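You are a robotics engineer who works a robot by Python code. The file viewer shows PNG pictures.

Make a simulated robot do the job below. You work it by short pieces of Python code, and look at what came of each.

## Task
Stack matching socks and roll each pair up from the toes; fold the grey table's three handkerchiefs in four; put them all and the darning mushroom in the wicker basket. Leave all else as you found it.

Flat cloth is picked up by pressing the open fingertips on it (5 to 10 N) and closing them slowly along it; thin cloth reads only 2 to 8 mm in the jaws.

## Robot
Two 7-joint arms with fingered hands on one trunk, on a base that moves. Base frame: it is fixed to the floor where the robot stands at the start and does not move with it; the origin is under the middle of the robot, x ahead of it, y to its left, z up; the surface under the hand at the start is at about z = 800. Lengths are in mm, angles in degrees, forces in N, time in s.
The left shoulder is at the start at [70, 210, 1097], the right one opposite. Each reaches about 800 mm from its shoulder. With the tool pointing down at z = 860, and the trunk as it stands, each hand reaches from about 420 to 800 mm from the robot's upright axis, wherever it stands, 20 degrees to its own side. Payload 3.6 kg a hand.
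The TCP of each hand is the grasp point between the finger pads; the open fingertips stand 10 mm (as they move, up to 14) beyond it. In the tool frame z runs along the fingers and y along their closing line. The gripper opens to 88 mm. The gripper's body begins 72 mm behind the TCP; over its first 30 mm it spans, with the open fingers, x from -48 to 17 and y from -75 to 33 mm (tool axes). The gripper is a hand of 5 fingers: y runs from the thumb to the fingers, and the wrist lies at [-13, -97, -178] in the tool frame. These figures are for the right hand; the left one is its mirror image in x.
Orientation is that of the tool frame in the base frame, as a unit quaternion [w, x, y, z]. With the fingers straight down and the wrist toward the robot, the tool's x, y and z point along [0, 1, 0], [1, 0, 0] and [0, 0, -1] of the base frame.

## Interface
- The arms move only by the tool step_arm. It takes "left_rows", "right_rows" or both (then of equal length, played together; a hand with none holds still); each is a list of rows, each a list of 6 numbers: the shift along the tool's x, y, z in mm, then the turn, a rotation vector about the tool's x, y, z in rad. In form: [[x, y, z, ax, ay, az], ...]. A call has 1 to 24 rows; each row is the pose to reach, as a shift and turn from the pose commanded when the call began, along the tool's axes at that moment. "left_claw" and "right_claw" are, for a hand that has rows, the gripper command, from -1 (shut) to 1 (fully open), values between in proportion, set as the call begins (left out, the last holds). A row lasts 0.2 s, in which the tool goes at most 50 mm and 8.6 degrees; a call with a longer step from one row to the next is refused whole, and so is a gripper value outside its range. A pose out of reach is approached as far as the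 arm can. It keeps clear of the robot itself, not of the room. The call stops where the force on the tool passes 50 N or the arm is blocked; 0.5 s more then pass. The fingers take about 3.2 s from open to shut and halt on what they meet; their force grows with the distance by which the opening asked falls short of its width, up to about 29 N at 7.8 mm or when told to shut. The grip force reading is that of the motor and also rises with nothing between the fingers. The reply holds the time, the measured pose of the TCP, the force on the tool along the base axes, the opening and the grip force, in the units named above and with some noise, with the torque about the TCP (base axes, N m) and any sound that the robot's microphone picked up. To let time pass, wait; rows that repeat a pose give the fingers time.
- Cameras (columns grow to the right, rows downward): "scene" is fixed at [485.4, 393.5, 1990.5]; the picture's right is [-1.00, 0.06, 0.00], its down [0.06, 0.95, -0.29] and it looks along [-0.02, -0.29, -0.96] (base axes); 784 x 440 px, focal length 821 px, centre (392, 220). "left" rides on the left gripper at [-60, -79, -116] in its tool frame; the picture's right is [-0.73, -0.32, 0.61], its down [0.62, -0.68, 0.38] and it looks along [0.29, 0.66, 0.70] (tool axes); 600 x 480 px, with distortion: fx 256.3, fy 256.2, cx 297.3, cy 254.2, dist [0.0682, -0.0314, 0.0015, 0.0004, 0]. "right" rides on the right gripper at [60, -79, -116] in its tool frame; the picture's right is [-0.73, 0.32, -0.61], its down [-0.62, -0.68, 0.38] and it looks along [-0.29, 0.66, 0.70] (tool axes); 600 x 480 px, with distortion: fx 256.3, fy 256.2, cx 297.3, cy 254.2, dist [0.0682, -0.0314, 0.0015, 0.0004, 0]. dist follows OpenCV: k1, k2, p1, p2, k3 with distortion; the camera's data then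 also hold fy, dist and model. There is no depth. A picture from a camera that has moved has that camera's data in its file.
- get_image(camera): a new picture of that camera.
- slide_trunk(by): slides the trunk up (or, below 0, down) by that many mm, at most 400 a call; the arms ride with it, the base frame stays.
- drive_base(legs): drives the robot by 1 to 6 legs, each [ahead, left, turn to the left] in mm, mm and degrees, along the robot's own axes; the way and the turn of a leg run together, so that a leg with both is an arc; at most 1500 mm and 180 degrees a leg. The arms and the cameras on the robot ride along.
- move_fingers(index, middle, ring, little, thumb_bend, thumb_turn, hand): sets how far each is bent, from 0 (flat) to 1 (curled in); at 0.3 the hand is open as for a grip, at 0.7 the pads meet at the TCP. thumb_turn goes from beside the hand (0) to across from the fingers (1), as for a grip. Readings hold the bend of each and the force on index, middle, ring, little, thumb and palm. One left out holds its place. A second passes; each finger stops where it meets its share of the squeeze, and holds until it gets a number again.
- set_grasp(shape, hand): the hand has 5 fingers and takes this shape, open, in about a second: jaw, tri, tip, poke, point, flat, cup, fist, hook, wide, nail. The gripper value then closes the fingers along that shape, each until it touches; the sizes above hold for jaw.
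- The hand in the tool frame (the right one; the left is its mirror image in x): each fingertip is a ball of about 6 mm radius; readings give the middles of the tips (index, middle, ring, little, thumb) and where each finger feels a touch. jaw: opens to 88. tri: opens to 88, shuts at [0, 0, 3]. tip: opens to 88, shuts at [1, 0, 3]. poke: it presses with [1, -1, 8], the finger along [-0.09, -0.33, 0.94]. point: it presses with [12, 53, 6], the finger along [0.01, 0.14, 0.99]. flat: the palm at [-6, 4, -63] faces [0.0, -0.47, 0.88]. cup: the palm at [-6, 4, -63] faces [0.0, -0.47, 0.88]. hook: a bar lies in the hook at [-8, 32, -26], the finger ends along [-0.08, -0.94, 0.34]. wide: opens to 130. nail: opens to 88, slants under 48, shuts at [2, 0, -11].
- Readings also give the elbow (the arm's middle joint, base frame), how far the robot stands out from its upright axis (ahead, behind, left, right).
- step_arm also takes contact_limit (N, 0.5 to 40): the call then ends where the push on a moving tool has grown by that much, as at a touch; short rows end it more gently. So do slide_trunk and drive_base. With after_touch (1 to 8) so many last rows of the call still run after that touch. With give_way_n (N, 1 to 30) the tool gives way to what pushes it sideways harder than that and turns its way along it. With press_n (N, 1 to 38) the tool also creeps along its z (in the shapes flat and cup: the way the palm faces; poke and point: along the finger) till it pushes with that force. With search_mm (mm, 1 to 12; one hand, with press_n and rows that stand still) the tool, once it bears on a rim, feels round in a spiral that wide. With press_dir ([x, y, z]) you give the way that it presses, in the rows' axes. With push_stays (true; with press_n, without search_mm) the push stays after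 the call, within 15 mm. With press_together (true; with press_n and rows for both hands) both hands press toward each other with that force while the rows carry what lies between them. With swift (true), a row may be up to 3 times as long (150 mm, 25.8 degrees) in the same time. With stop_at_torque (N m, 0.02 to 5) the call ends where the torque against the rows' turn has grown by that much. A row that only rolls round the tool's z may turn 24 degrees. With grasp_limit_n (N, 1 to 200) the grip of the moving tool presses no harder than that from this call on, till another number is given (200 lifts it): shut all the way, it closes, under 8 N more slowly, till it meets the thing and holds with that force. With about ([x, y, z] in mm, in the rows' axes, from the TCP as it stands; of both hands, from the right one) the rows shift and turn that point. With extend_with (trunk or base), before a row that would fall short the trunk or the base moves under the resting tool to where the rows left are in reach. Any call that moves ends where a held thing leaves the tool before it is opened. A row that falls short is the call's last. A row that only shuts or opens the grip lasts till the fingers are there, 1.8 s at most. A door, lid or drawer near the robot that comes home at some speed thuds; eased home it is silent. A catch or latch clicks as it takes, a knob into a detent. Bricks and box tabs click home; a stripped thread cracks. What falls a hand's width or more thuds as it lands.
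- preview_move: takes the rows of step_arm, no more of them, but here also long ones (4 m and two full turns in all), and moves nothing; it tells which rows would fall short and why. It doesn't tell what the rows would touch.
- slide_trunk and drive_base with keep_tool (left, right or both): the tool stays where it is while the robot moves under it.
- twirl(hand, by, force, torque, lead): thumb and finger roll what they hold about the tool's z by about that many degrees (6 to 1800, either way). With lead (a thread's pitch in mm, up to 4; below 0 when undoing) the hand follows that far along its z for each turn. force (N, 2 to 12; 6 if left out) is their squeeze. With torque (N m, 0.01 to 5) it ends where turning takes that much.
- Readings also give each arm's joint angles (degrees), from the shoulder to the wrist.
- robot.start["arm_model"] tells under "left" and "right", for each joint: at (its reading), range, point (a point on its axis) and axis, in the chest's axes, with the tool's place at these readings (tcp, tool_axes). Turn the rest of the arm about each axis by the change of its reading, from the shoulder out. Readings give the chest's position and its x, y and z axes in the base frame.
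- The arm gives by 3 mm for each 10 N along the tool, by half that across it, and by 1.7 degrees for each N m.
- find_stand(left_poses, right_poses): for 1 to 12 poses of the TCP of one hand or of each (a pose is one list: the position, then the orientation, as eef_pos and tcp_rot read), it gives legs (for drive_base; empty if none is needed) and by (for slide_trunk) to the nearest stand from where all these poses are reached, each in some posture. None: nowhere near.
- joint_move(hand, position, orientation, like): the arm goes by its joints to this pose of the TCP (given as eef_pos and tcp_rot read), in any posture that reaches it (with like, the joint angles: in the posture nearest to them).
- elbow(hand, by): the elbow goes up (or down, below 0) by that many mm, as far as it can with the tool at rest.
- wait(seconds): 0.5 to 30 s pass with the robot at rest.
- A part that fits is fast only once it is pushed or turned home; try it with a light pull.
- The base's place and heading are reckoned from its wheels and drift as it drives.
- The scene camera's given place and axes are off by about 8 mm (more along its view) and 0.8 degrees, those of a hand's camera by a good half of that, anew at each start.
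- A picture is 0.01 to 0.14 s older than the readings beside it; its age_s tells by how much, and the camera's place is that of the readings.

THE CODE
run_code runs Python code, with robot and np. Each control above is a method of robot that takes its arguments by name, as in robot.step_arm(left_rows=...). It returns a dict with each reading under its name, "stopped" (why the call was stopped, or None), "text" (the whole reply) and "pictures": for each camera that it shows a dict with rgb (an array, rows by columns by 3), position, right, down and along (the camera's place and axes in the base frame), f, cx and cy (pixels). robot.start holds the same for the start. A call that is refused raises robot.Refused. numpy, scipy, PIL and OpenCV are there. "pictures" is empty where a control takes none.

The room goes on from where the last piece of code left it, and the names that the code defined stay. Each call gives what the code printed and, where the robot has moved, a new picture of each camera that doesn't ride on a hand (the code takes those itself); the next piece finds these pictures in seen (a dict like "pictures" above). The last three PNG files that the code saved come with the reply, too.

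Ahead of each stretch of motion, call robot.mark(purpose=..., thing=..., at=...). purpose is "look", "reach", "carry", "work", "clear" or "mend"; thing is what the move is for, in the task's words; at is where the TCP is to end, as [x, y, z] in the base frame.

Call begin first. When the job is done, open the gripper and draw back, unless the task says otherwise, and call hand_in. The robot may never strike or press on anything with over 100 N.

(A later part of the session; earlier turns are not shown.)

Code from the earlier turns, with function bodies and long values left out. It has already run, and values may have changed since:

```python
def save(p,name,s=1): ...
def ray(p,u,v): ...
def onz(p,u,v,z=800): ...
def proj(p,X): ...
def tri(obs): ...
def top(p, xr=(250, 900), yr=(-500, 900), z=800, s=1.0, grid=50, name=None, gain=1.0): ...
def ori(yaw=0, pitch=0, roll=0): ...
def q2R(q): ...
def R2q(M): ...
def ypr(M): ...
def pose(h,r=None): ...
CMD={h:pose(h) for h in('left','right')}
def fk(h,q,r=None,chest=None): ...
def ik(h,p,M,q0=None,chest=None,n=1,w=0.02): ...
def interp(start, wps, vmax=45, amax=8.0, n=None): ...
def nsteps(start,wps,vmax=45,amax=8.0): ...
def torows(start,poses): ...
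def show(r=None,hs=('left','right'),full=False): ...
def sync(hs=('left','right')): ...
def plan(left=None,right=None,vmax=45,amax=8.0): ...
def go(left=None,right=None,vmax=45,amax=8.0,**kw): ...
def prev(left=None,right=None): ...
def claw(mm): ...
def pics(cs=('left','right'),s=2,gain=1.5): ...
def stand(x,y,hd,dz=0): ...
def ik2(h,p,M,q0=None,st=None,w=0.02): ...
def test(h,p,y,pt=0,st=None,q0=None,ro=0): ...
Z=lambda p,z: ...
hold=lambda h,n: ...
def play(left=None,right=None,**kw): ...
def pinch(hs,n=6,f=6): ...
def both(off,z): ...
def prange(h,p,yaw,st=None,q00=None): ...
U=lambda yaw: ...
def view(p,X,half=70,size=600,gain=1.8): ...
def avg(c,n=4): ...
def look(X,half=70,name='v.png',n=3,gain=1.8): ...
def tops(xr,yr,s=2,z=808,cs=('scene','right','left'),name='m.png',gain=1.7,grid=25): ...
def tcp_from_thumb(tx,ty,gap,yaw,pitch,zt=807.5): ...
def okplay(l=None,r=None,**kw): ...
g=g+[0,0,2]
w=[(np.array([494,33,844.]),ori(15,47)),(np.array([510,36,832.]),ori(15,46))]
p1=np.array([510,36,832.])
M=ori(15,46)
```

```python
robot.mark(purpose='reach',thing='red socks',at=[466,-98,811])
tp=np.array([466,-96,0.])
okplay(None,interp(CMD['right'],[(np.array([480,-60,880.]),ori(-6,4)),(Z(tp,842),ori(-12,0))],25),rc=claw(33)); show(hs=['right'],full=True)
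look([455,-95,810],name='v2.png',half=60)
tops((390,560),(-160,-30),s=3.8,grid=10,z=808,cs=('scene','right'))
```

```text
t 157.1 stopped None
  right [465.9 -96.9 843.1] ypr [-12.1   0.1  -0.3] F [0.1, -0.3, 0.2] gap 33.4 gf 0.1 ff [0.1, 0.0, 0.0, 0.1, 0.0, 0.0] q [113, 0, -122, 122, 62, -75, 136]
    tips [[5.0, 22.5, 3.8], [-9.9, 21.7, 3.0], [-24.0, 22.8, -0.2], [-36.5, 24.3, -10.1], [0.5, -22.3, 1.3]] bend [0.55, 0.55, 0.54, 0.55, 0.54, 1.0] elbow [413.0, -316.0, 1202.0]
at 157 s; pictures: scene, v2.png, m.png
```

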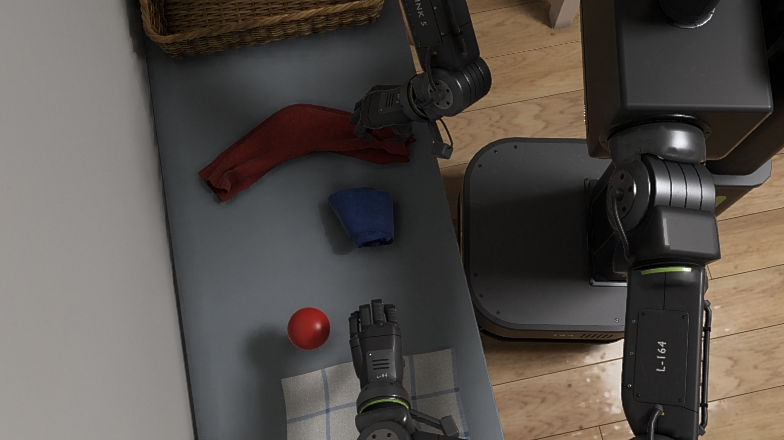

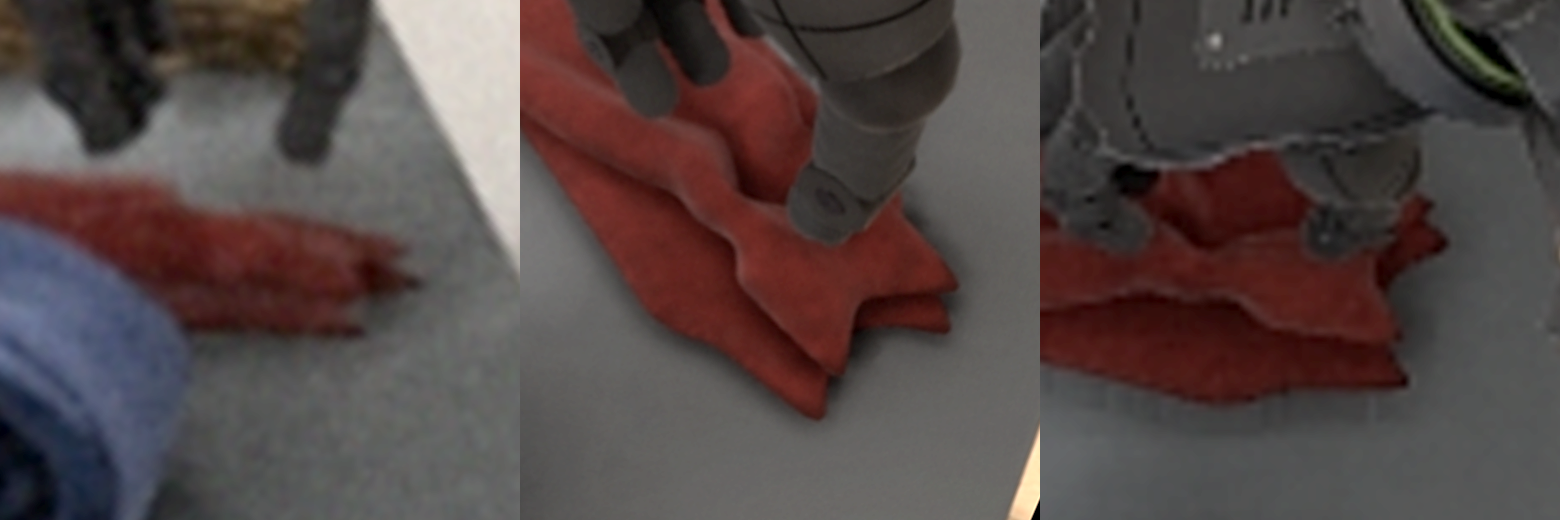

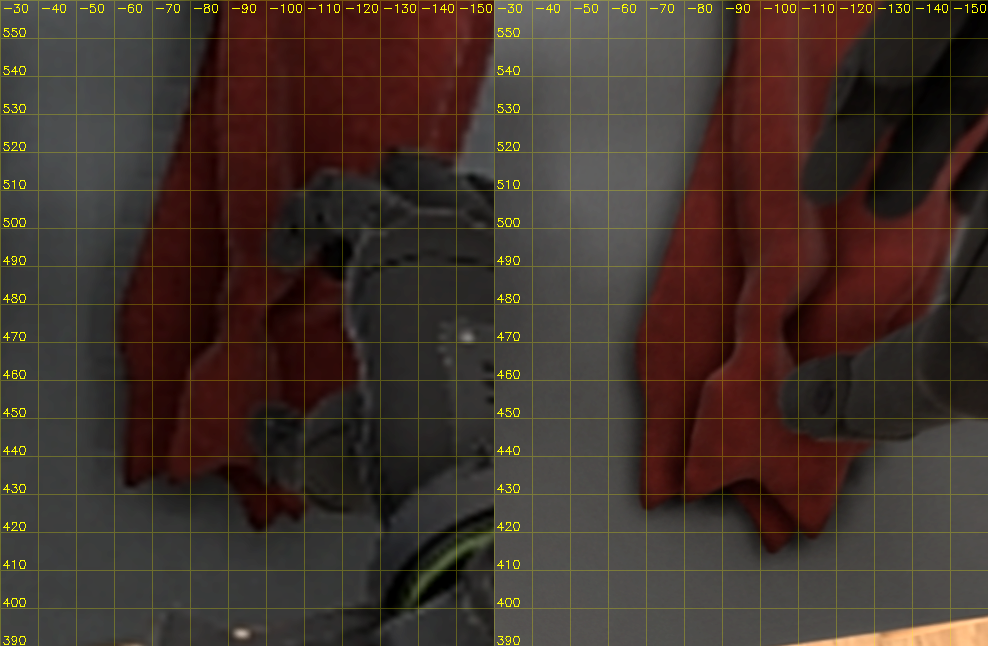

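```python
tp=np.array([464,-98,0.])
go(right=[(Z(tp,812),ori(-12,0))],vmax=9)
play(None,hold('right',4),press_n=7); show(hs=['right'])
play(None,hold('right',8),rc=-1,press_n=7,grasp_limit_n=12); show(hs=['right'],full=True)
look([465,-98,812],name='v1.png',half=55)
robot.mark(purpose='work',thing='red socks',at=[540,-122,838])
p0=pose('right')[0]
okplay(None,interp(CMD['right'],[(Z(p0,832)+3*U(-17),ori(-13,8)),(Z(p0,852)+18*U(-17),ori(-15,26))],12)); show(hs=['right'])
look([485,-103,830],name='v2.png',half=60)
```

```text
t 159.5 stopped None
  right [464.3 -97.4 812.5] ypr [-11.6  -0.4   0.1] F [0.2, -0.2, 7.4] gap 31.2 gf 0.1 ff [0.1, 0.1, 0.0, 0.1, 0.0, 0.1] q [108, -1, -126, 121, 57, -75, 139]
t 163.2 stopped None
  right [465.  -98.  812.8] ypr [-11.6  -0.4   0.1] F [0.4, -2.0, 7.1] gap 0.0 gf 11.5 ff [0.0, 0.0, 0.1, 0.0, 0.1, 0.1] q [108, -1, -126, 121, 57, -75, 139]
    tips [[6.2, 4.0, 4.6], [-9.1, 3.1, 2.8], [-24.1, -1.1, 0.5], [-35.0, 0.0, -10.7], [0.0, -9.6, 2.8]] bend [0.69, 0.7, 0.72, 0.72, 0.69, 1.0] elbow [421.0, -310.0, 1178.0]
t 166.0 stopped None
  right [ 481.6 -102.9  854.1] ypr [-15.3  26.3  -0.3] F [-0.5, -1.1, -0.3] gap 0.0 gf 12.1 ff [0.1, 0.1, 0.0, 0.0, 0.1, 0.1] q [108, 11, -116, 108, 90, -66, 104]
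at 166 s; pictures: scene, v1.png, v2.png
```

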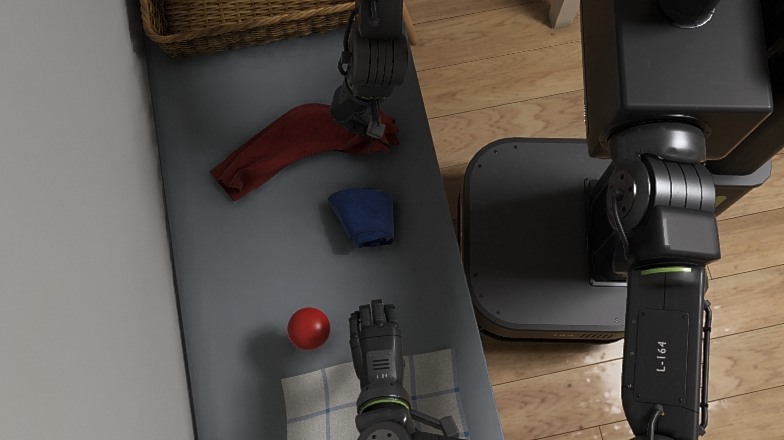

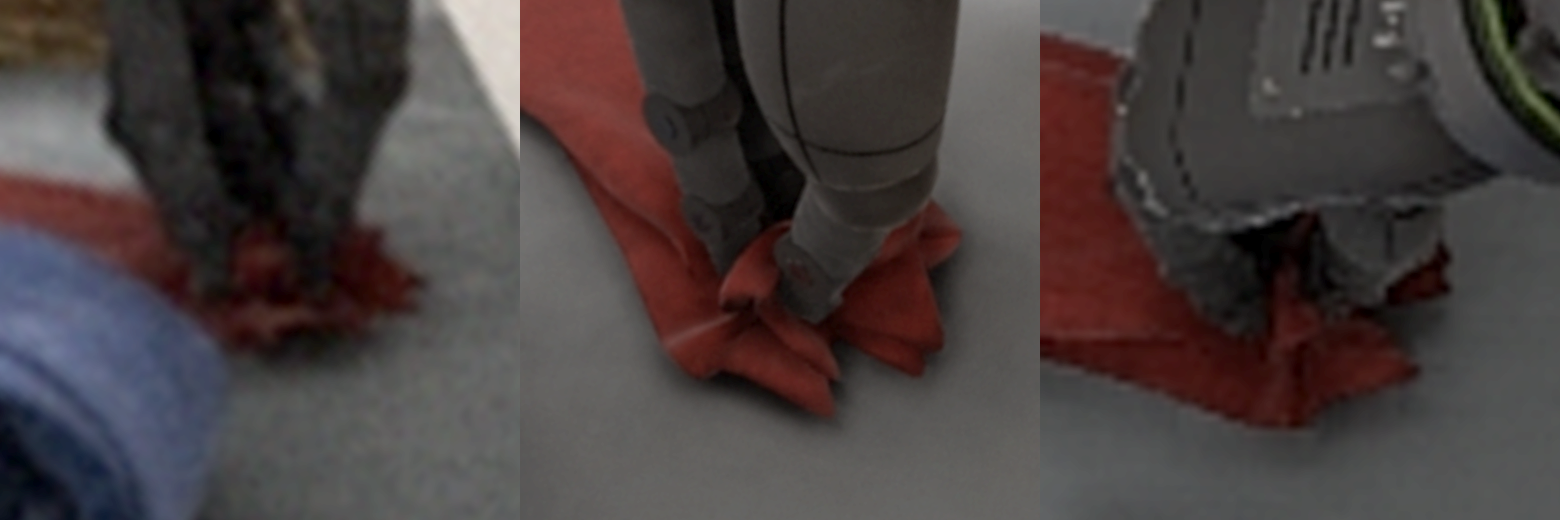

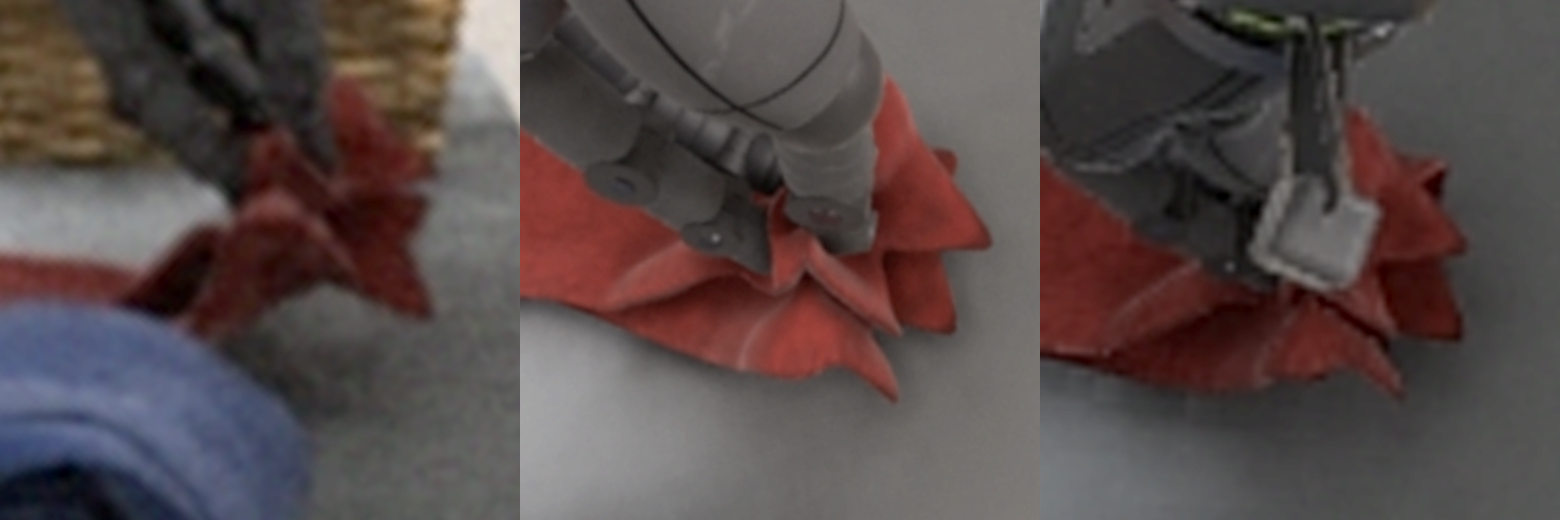

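```python
show(hs=['right'])
w=[(Z(p0,854)+42*U(-17),ori(-16,42)),(Z(p0,849)+66*U(-17),ori(-16,54)),(Z(p0,838)+84*U(-17),ori(-16,58))]
okplay(None,interp(CMD['right'],w,11)); show(hs=['right'])
look([525,-115,825],name='v2.png',half=60)
```

```text
t 166.0 stopped None
  right [ 481.6 -102.9  854.1] ypr [-15.3  26.3  -0.3] F [-0.5, -1.1, -0.3] gap 0.0 gf 12.1 ff [0.1, 0.1, 0.0, 0.0, 0.1, 0.1] q [108, 11, -116, 108, 90, -66, 104]
t 168.4 stopped None
  right [ 545.8 -123.1  837.7] ypr [-16.   58.    0.1] F [-1.0, -1.9, -1.0] gap 0.0 gf 12.6 ff [0.1, 0.1, 0.0, 0.1, 0.0, 0.0] q [95, 7, -117, 64, 127, -79, 58]
at 171 s; pictures: scene, v2.png
```

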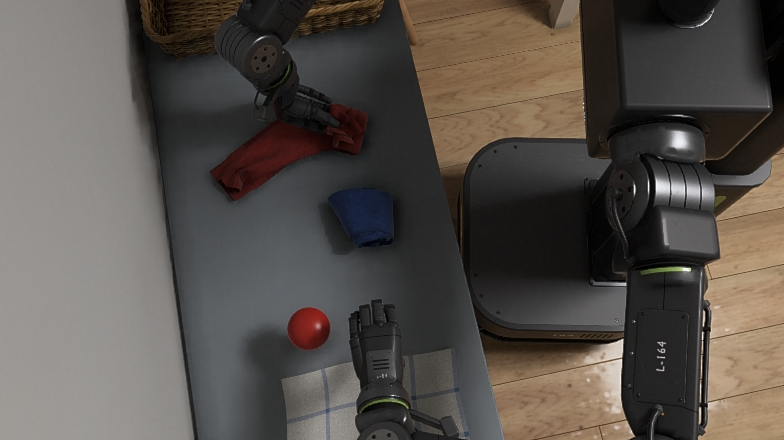

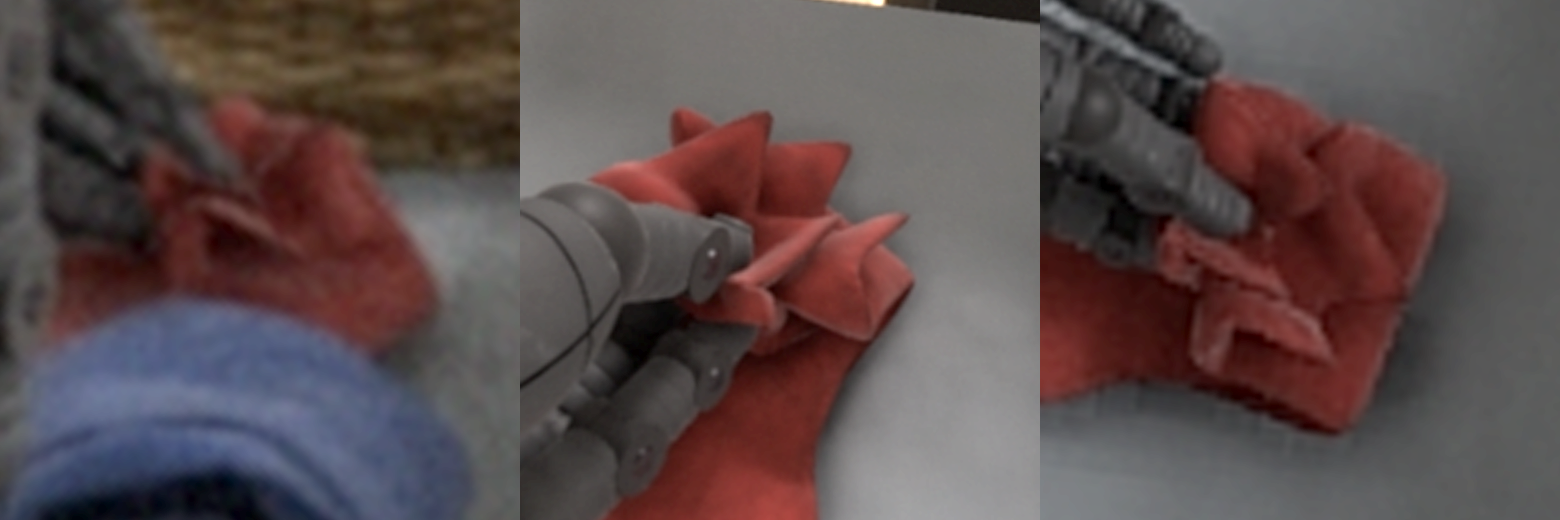

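```python
p1=Z(p0,834)+88*U(-17); M=ori(-16,56)
okplay(None,interp(CMD['right'],[(p1,M)],8))
robot.mark(purpose='clear',thing='red socks',at=(Z(p1,885)).tolist())
play(None,interp(CMD['right'],[(p1+[2,0,7],ori(-16,52))],n=[4]),rc=claw(20))
okplay(None,interp(CMD['right'],[(p1-16*M[:,2]+[0,0,14],ori(-15,46)),(Z(p1,885)+[-10,5,0],ori(-10,22))],12),rc=claw(36)); show(hs=['right'])
look([535,-118,820],name='v1.png',half=60)
tops((450,770),(-220,20),s=2.2,grid=25,z=812)
```

```text
t 178.0 stopped None
  right [ 539.3 -118.8  885.3] ypr [-9.7 21.9  0.2] F [-0.1, -1.0, -0.4] gap 36.5 gf 0.1 ff [0.0, 0.0, 0.1, 0.0, 0.0, 0.1] q [113, 12, -118, 100, 93, -63, 90]
at 178 s; pictures: scene, v1.png, m.png
```

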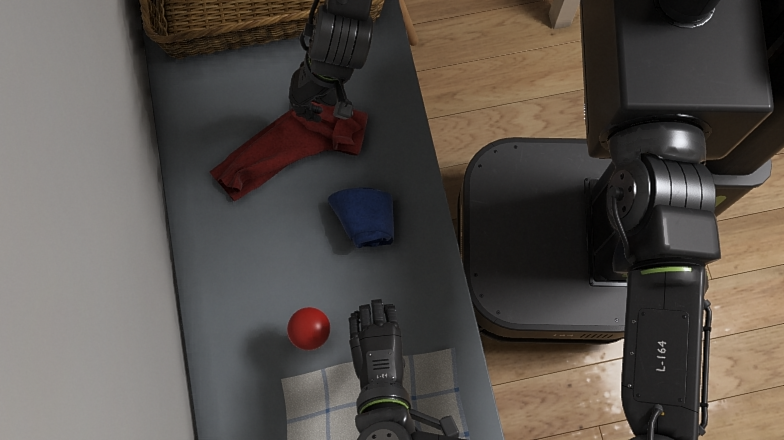

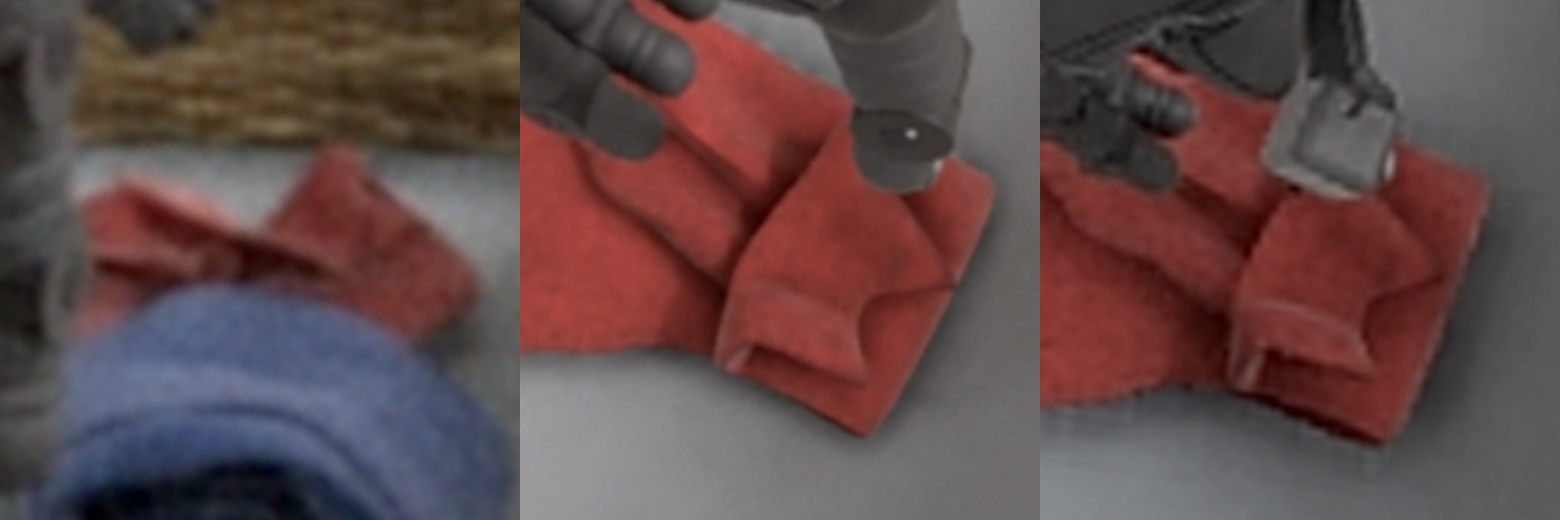

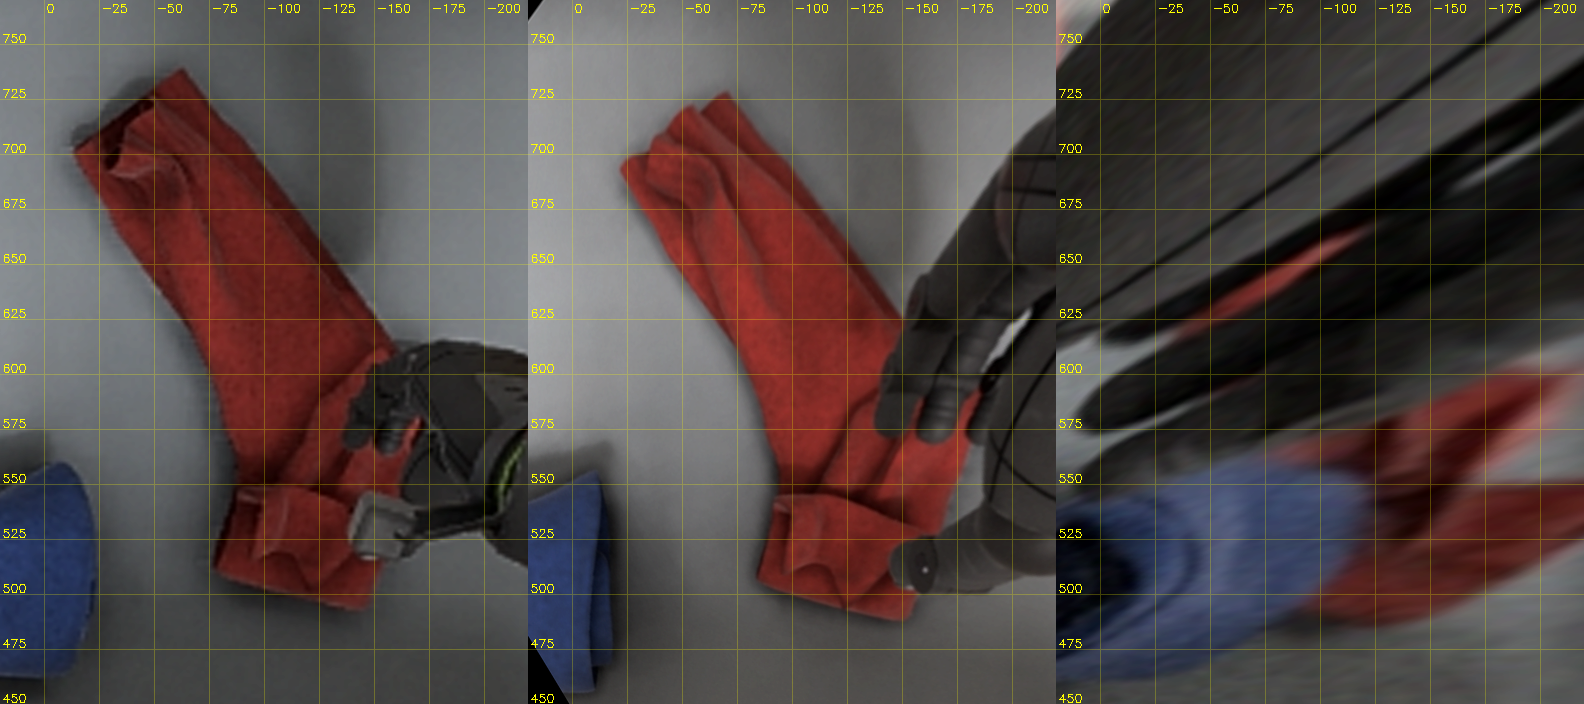

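```python
M=ori(-14,22)
def tcp_from_tool(p,off,M): return np.array(p,float)-M@np.array(off,float)
a=tcp_from_tool([519,-113,824],[-7,24,3],M); print(a)
robot.mark(purpose='mend',thing='red socks',at=(a+58*U(-17)).tolist())
r=interp(CMD['right'],[(a+[-3,0,22],M)],20); r+=interp(r[-1],[(a,M),(a+30*U(-17)+[0,0,3],M),(a+56*U(-17)+[0,0,0],M)],9)
okplay(None,r); show(hs=['right'])
look([545,-120,820],name='v1.png',half=60)
```

```text
[ 500.19247004 -101.09646071  835.77210981]
t 181.4 stopped None
  right [ 553.9 -117.8  836.2] ypr [-14.3  22.   -0.4] F [-0.1, -0.8, -0.4] gap 36.5 gf 0.1 ff [0.0, 0.0, 0.1, 0.1, 0.0, 0.0] q [104, 10, -118, 95, 87, -64, 94]
at 182 s; pictures: scene, v1.png
```

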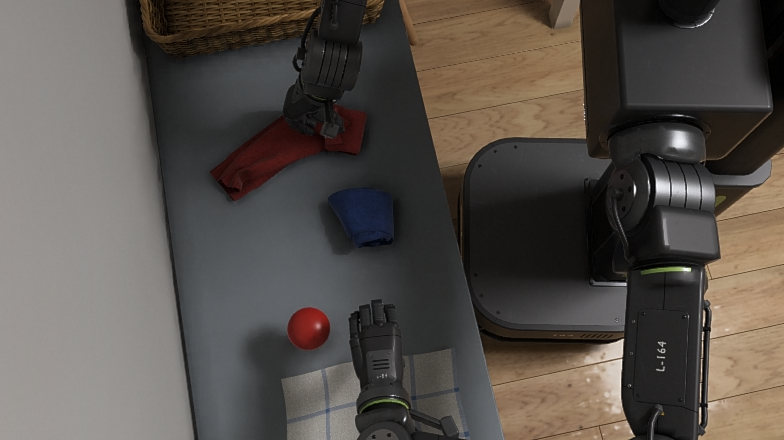

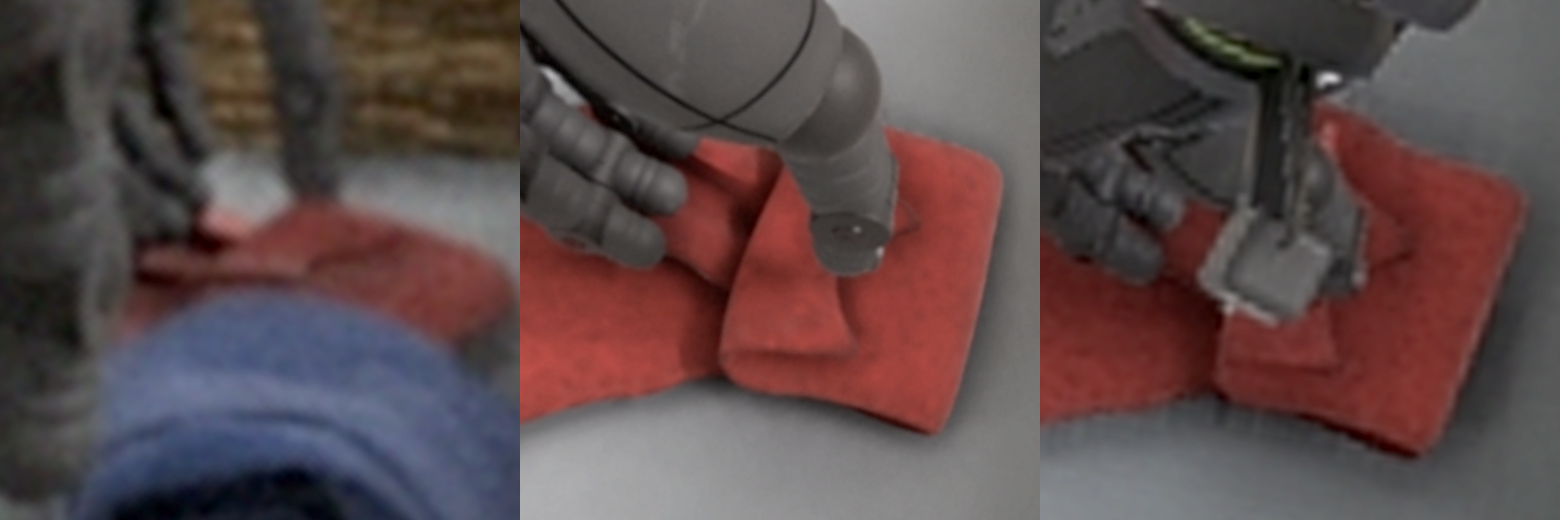

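```python
tops((470,640),(-200,-50),s=3.4,grid=10,z=818,cs=('scene','right'))
```

```text
at 182 s; pictures: m.png
```

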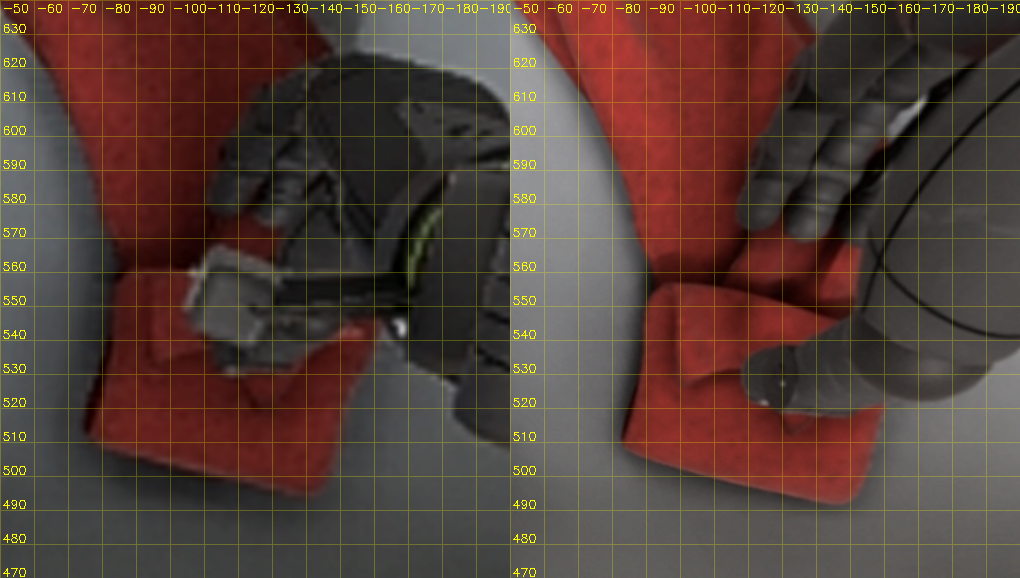

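```python
M=ori(-12,-10)
a=tcp_from_tool([527,-113,819],[0,-24,2],M); print(a)
robot.mark(purpose='mend',thing='red socks',at=(a+50*U(-15)).tolist())
r=interp(CMD['right'],[(a+[0,0,12],M)],12); r+=interp(r[-1],[(a,M),(a+28*U(-15)+[0,0,0],M),(a+52*U(-15)+[0,0,-1],M)],8)
okplay(None,r); show(hs=['right'])
look([555,-120,820],name='v1.png',half=60)
```

```text
[ 549.77918908 -117.84186611  825.13717177]
t 185.2 stopped None
  right [ 599.8 -130.9  824.1] ypr [-12.   -9.8  -0.1] F [-0.2, -0.5, 0.1] gap 36.5 gf 0.1 ff [0.1, 0.0, 0.1, 0.1, 0.0, 0.0] q [105, 6, -128, 104, 48, -70, 124]
at 186 s; pictures: scene, v1.png
```

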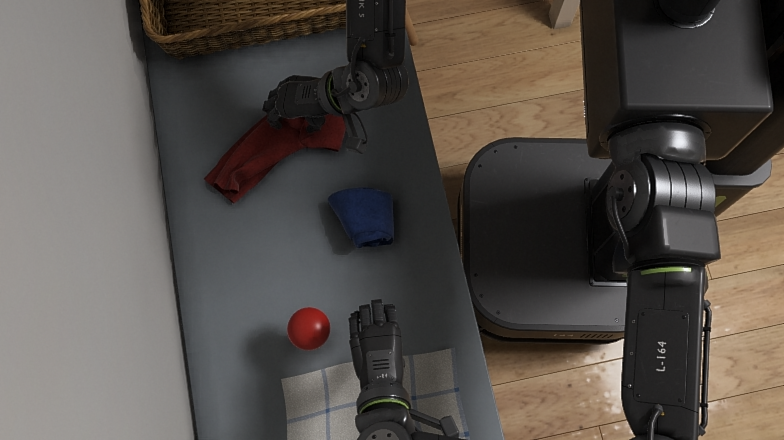

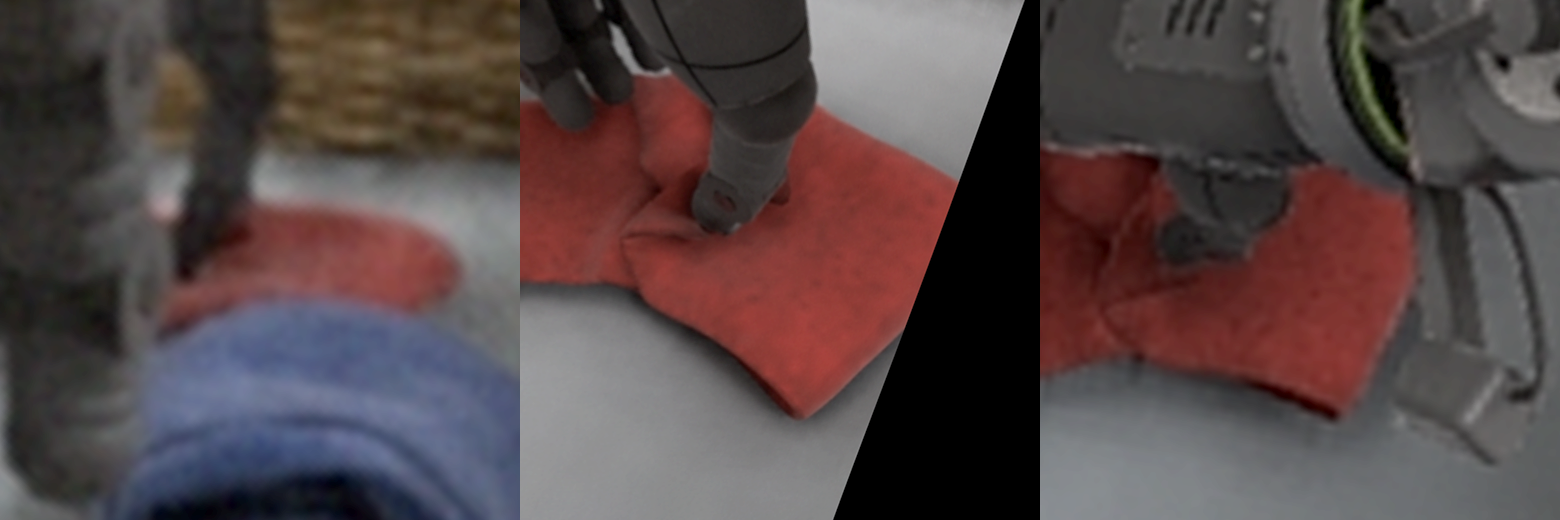

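```python
show(hs=['right'])
p=CMD['right'][0]
r=interp(CMD['right'],[(p+12*U(-15)+[0,0,3],ori(-12,-10))],7); r+=interp(r[-1],[(p+14*U(-15)+[0,0,22],ori(-10,-6)),(np.array([585,-125,875.]),ori(-8,0))],16)
okplay(None,r); show(hs=['right'])
look([570,-125,820],name='v1.png',half=70)
tops((490,770),(-220,10),s=2.3,grid=25,z=814)
```

```text
t 185.2 stopped None
  right [ 599.8 -130.9  824.1] ypr [-12.   -9.8  -0.1] F [-0.2, -0.5, 0.1] gap 36.5 gf 0.1 ff [0.1, 0.0, 0.1, 0.1, 0.0, 0.0] q [105, 6, -128, 104, 48, -70, 124]
t 187.6 stopped None
  right [ 584.1 -125.2  875. ] ypr [-8.1 -0.2  0.1] F [0.2, -0.6, -0.6] gap 36.5 gf 0.2 ff [0.1, 0.1, 0.0, 0.1, 0.1, 0.0] q [109, 12, -119, 106, 62, -67, 107]
at 188 s; pictures: scene, v1.png, m.png
```

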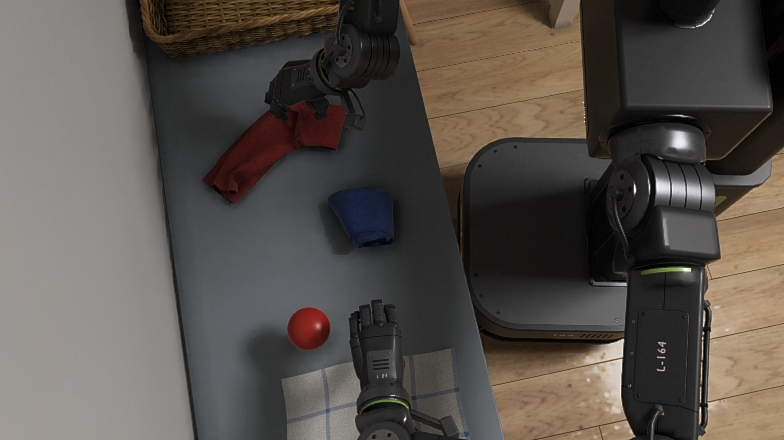

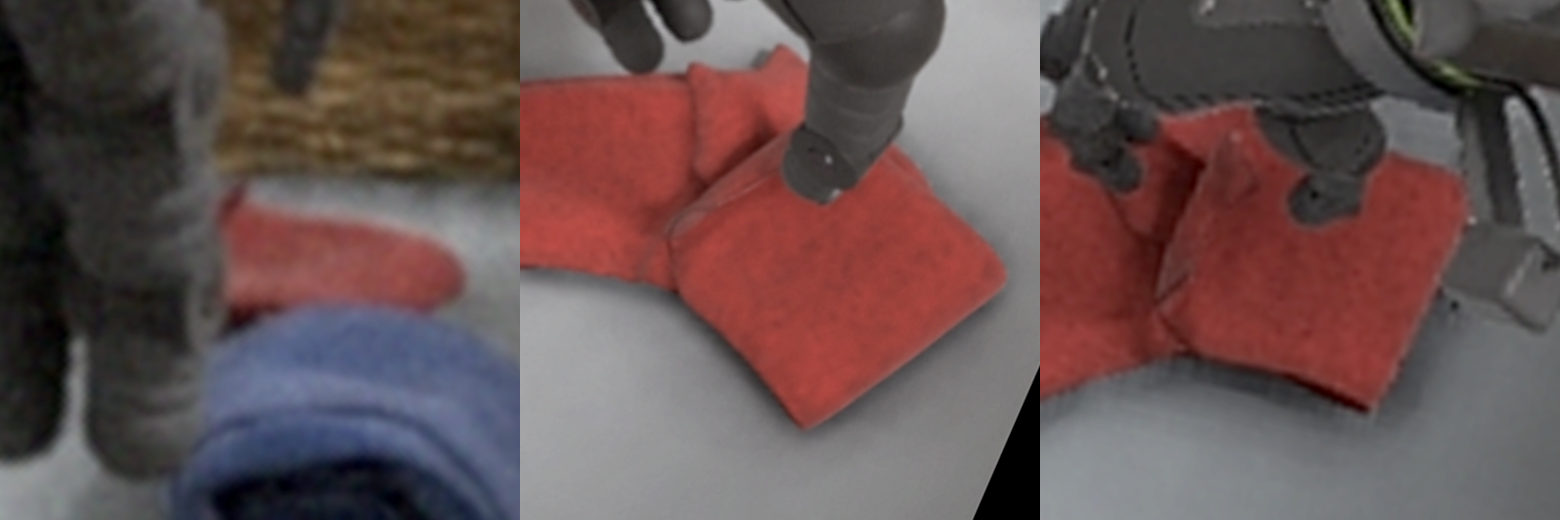

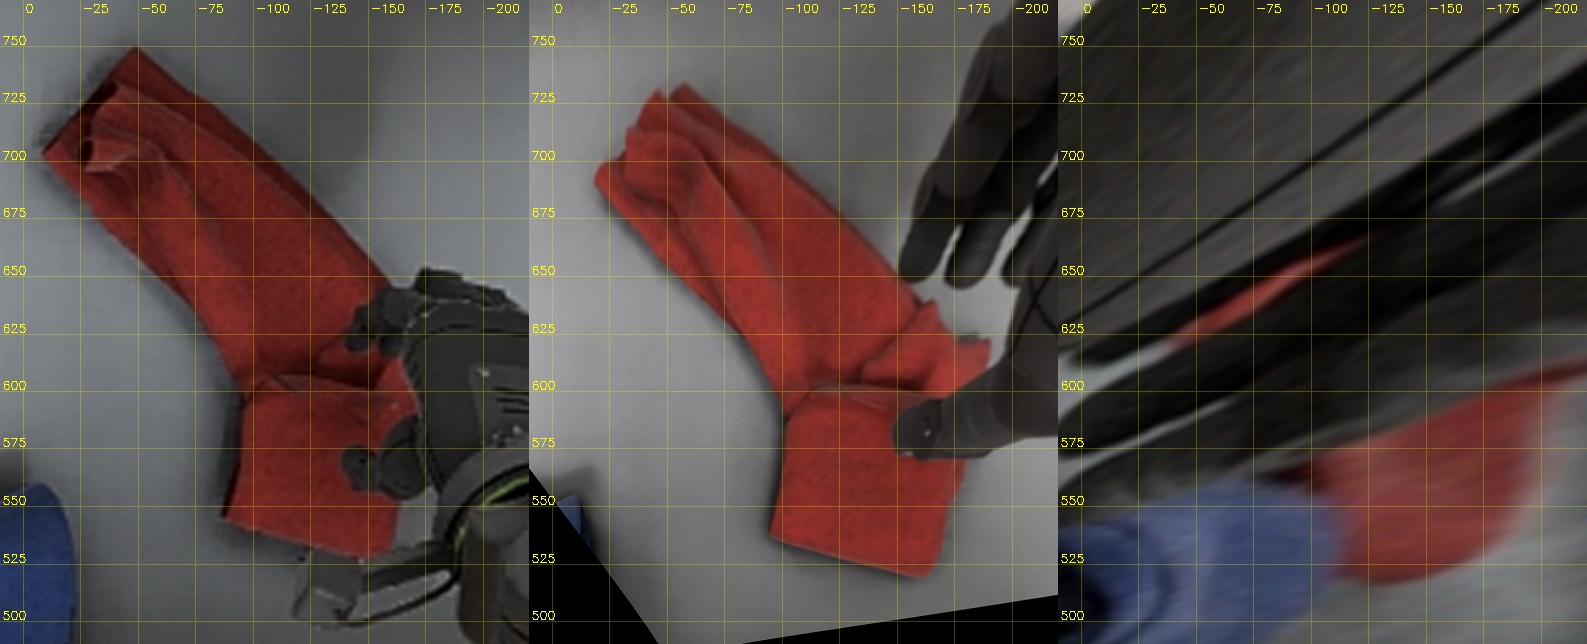

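```python
M=ori(-22,0); g=np.array([590,-147,820.])
robot.mark(purpose='work',thing='red socks',at=(g-33*U(-22)).tolist())
r=interp(CMD['right'],[(g+[0,0,32],M)],6,3); r=r+[r[-1]]*max(0,7-len(r)); r+=interp(r[-1],[(g,M)],9)
okplay(None,r,rc=1); show(hs=['right'],full=True)
look([580,-140,820],name='v1.png',half=80)
okplay(None,interp(CMD['right'],[(g-19*U(-22),M)],n=[7]),rc=claw(50)); show(hs=['right'])
look([570,-135,820],name='v2.png',half=70)
```

```text
t 190.2 stopped None
  right [ 590.6 -146.7  819.8] ypr [-21.8   0.2  -0. ] F [0.2, -0.7, 0.0] gap 87.0 gf 0.1 ff [0.0, 0.0, 0.0, 0.0, 0.0, 0.1] q [103, 10, -123, 100, 60, -72, 119]
    tips [[5.0, 47.8, 3.3], [-9.1, 50.0, 3.4], [-22.7, 49.9, -0.6], [-36.5, 47.6, -15.8], [-0.8, -49.9, 0.3]] bend [0.31, 0.3, 0.3, 0.3, 0.3, 0.97] elbow [423.0, -365.0, 1149.0]
t 192.1 stopped None
  right [ 572.7 -139.9  820.2] ypr [-22.3  -0.3   0.1] F [0.7, -0.8, -0.4] gap 50.2 gf 0.1 ff [0.1, 0.1, 0.0, 0.0, 0.0, 0.1] q [103, 8, -123, 104, 60, -74, 123]
at 192 s; pictures: scene, v1.png, v2.png
```

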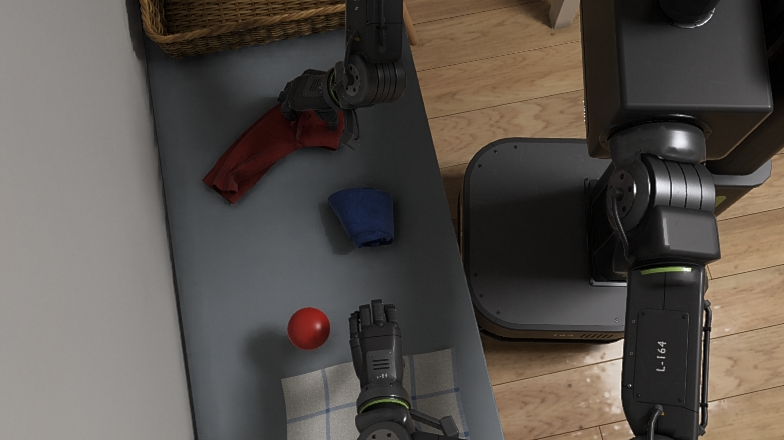

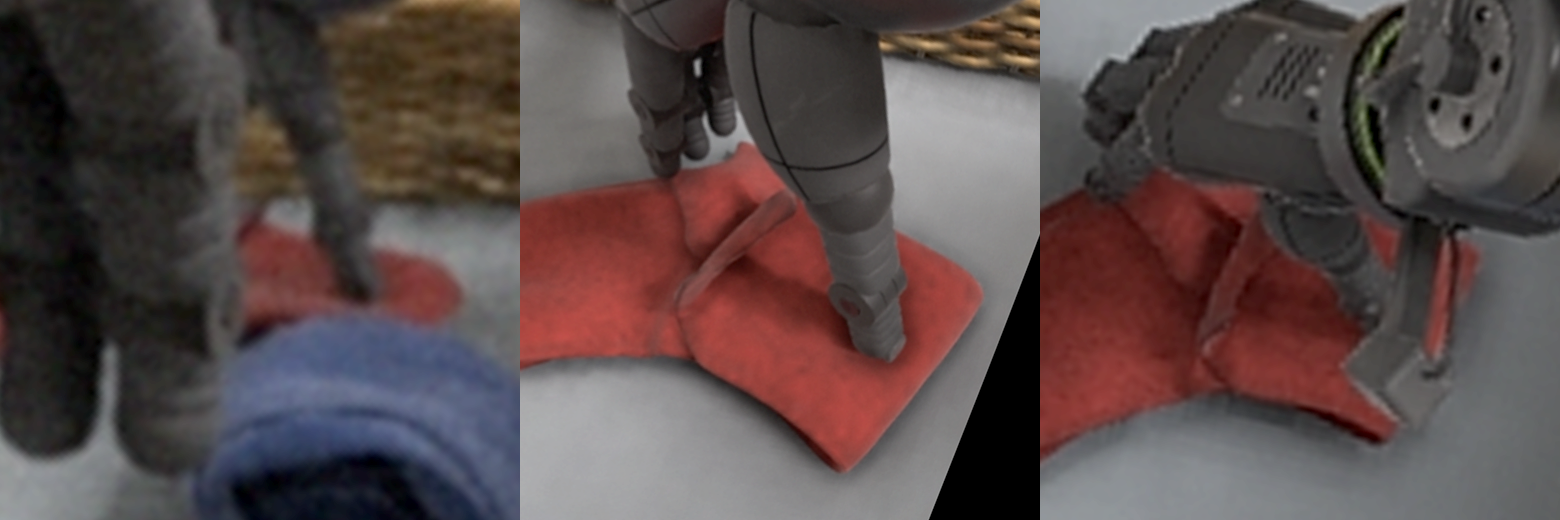

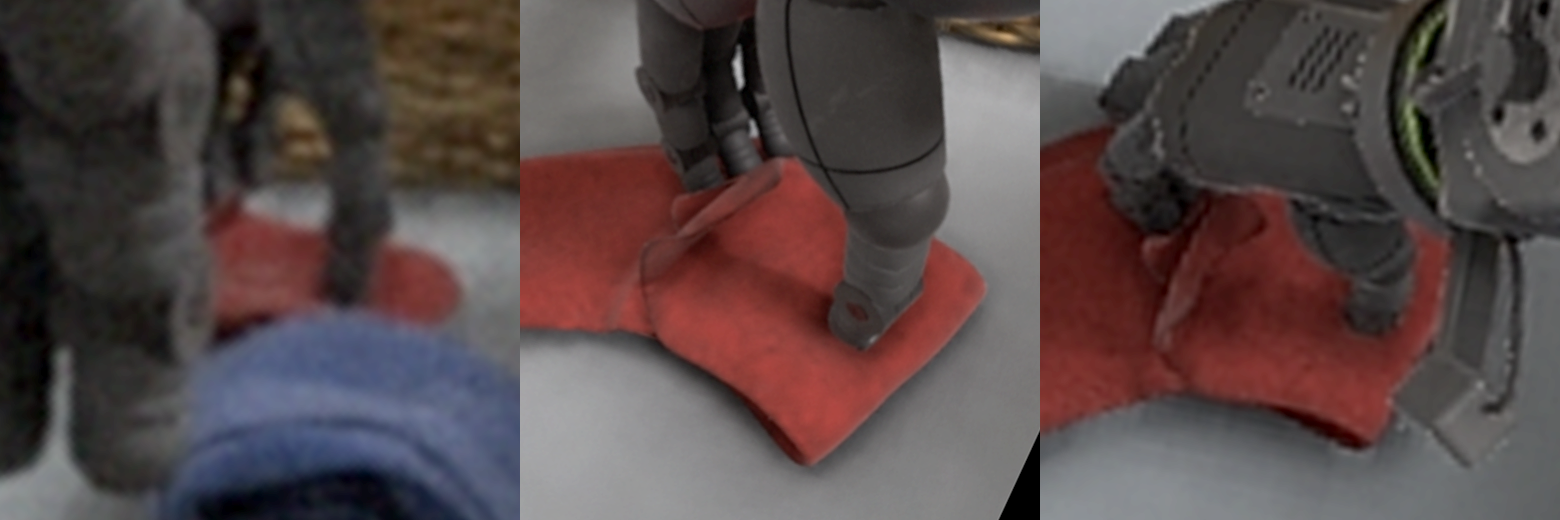

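```python
okplay(None,interp(CMD['right'],[(g-34*U(-22)+[0,3,0],M)],n=[6]),rc=claw(20)); show(hs=['right'],full=True)
look([555,-130,820],name='v2.png',half=60)
```

```text
t 194.0 stopped None
  right [ 558.3 -131.6  820. ] ypr [-21.8   0.2  -0.1] F [0.5, -0.7, 0.1] gap 20.9 gf 0.0 ff [0.1, 0.0, 0.0, 0.1, 0.0, 0.1] q [103, 8, -122, 106, 60, -75, 125]
    tips [[5.1, 16.0, 2.3], [-8.5, 16.2, 3.3], [-22.3, 15.9, 0.2], [-36.0, 18.1, -9.7], [0.0, -16.2, 2.1]] bend [0.61, 0.61, 0.61, 0.6, 0.6, 1.0] elbow [424.0, -355.0, 1152.0]
at 195 s; pictures: scene, v2.png
```

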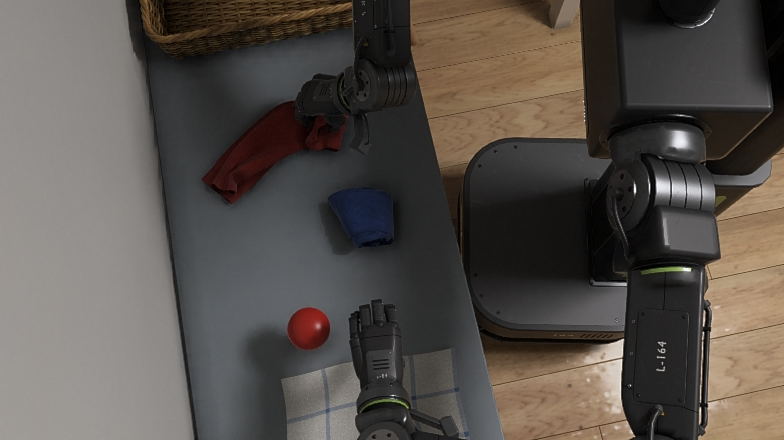

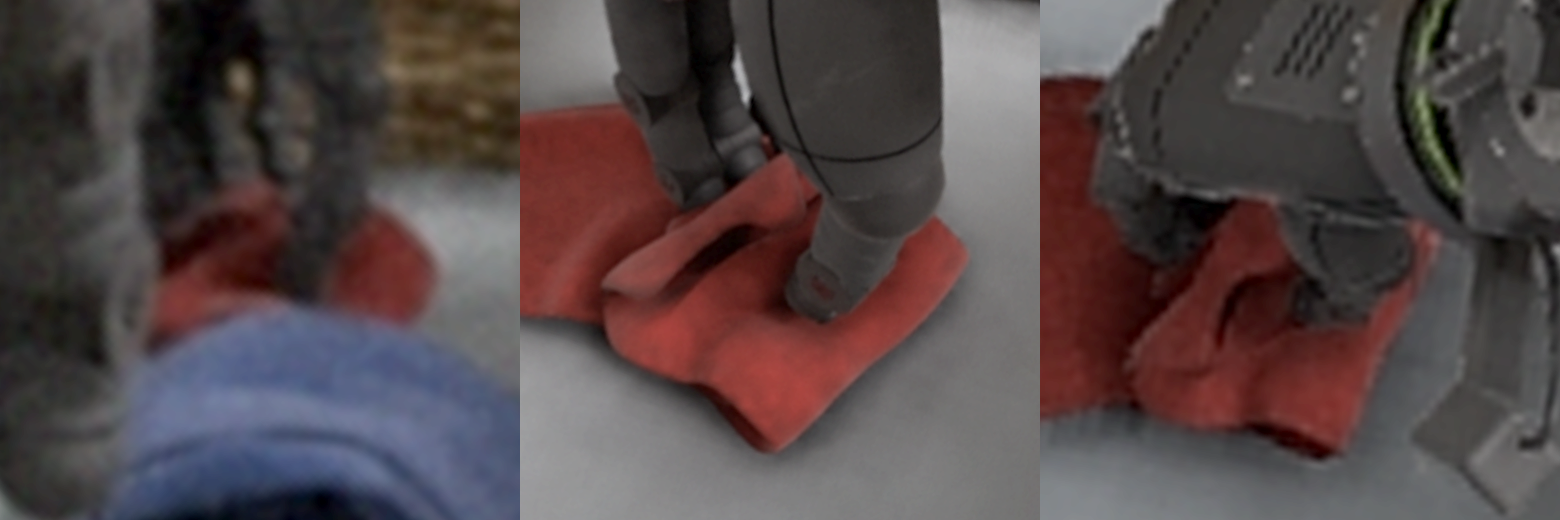

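```python
p=CMD['right'][0]
g,M=tcp_from_thumb(518,-122,28,-10,-13,zt=808); print(g)
robot.mark(purpose='reach',thing='red socks',at=g.tolist())
okplay(None,interp(CMD['right'],[(p+[4,-1,26],ori(-19,-2)),(g+[0,0,36],M)],13),rc=claw(28)); show(hs=['right'])
look([560,-130,820],name='v1.png',half=60)
tops((490,680),(-220,-50),s=3,grid=10,z=816,cs=('scene','right'))
```

```text
[ 536.52674325 -125.2667647   815.42213128]
t 197.0 stopped None
  right [ 536.4 -124.9  851.4] ypr [-10.3 -13.2   0.4] F [0.2, -0.4, 0.0] gap 28.5 gf 0.2 ff [0.0, 0.1, 0.1, 0.0, 0.0, 0.1] q [112, 4, -128, 120, 46, -78, 135]
at 197 s; pictures: scene, v1.png, m.png
```

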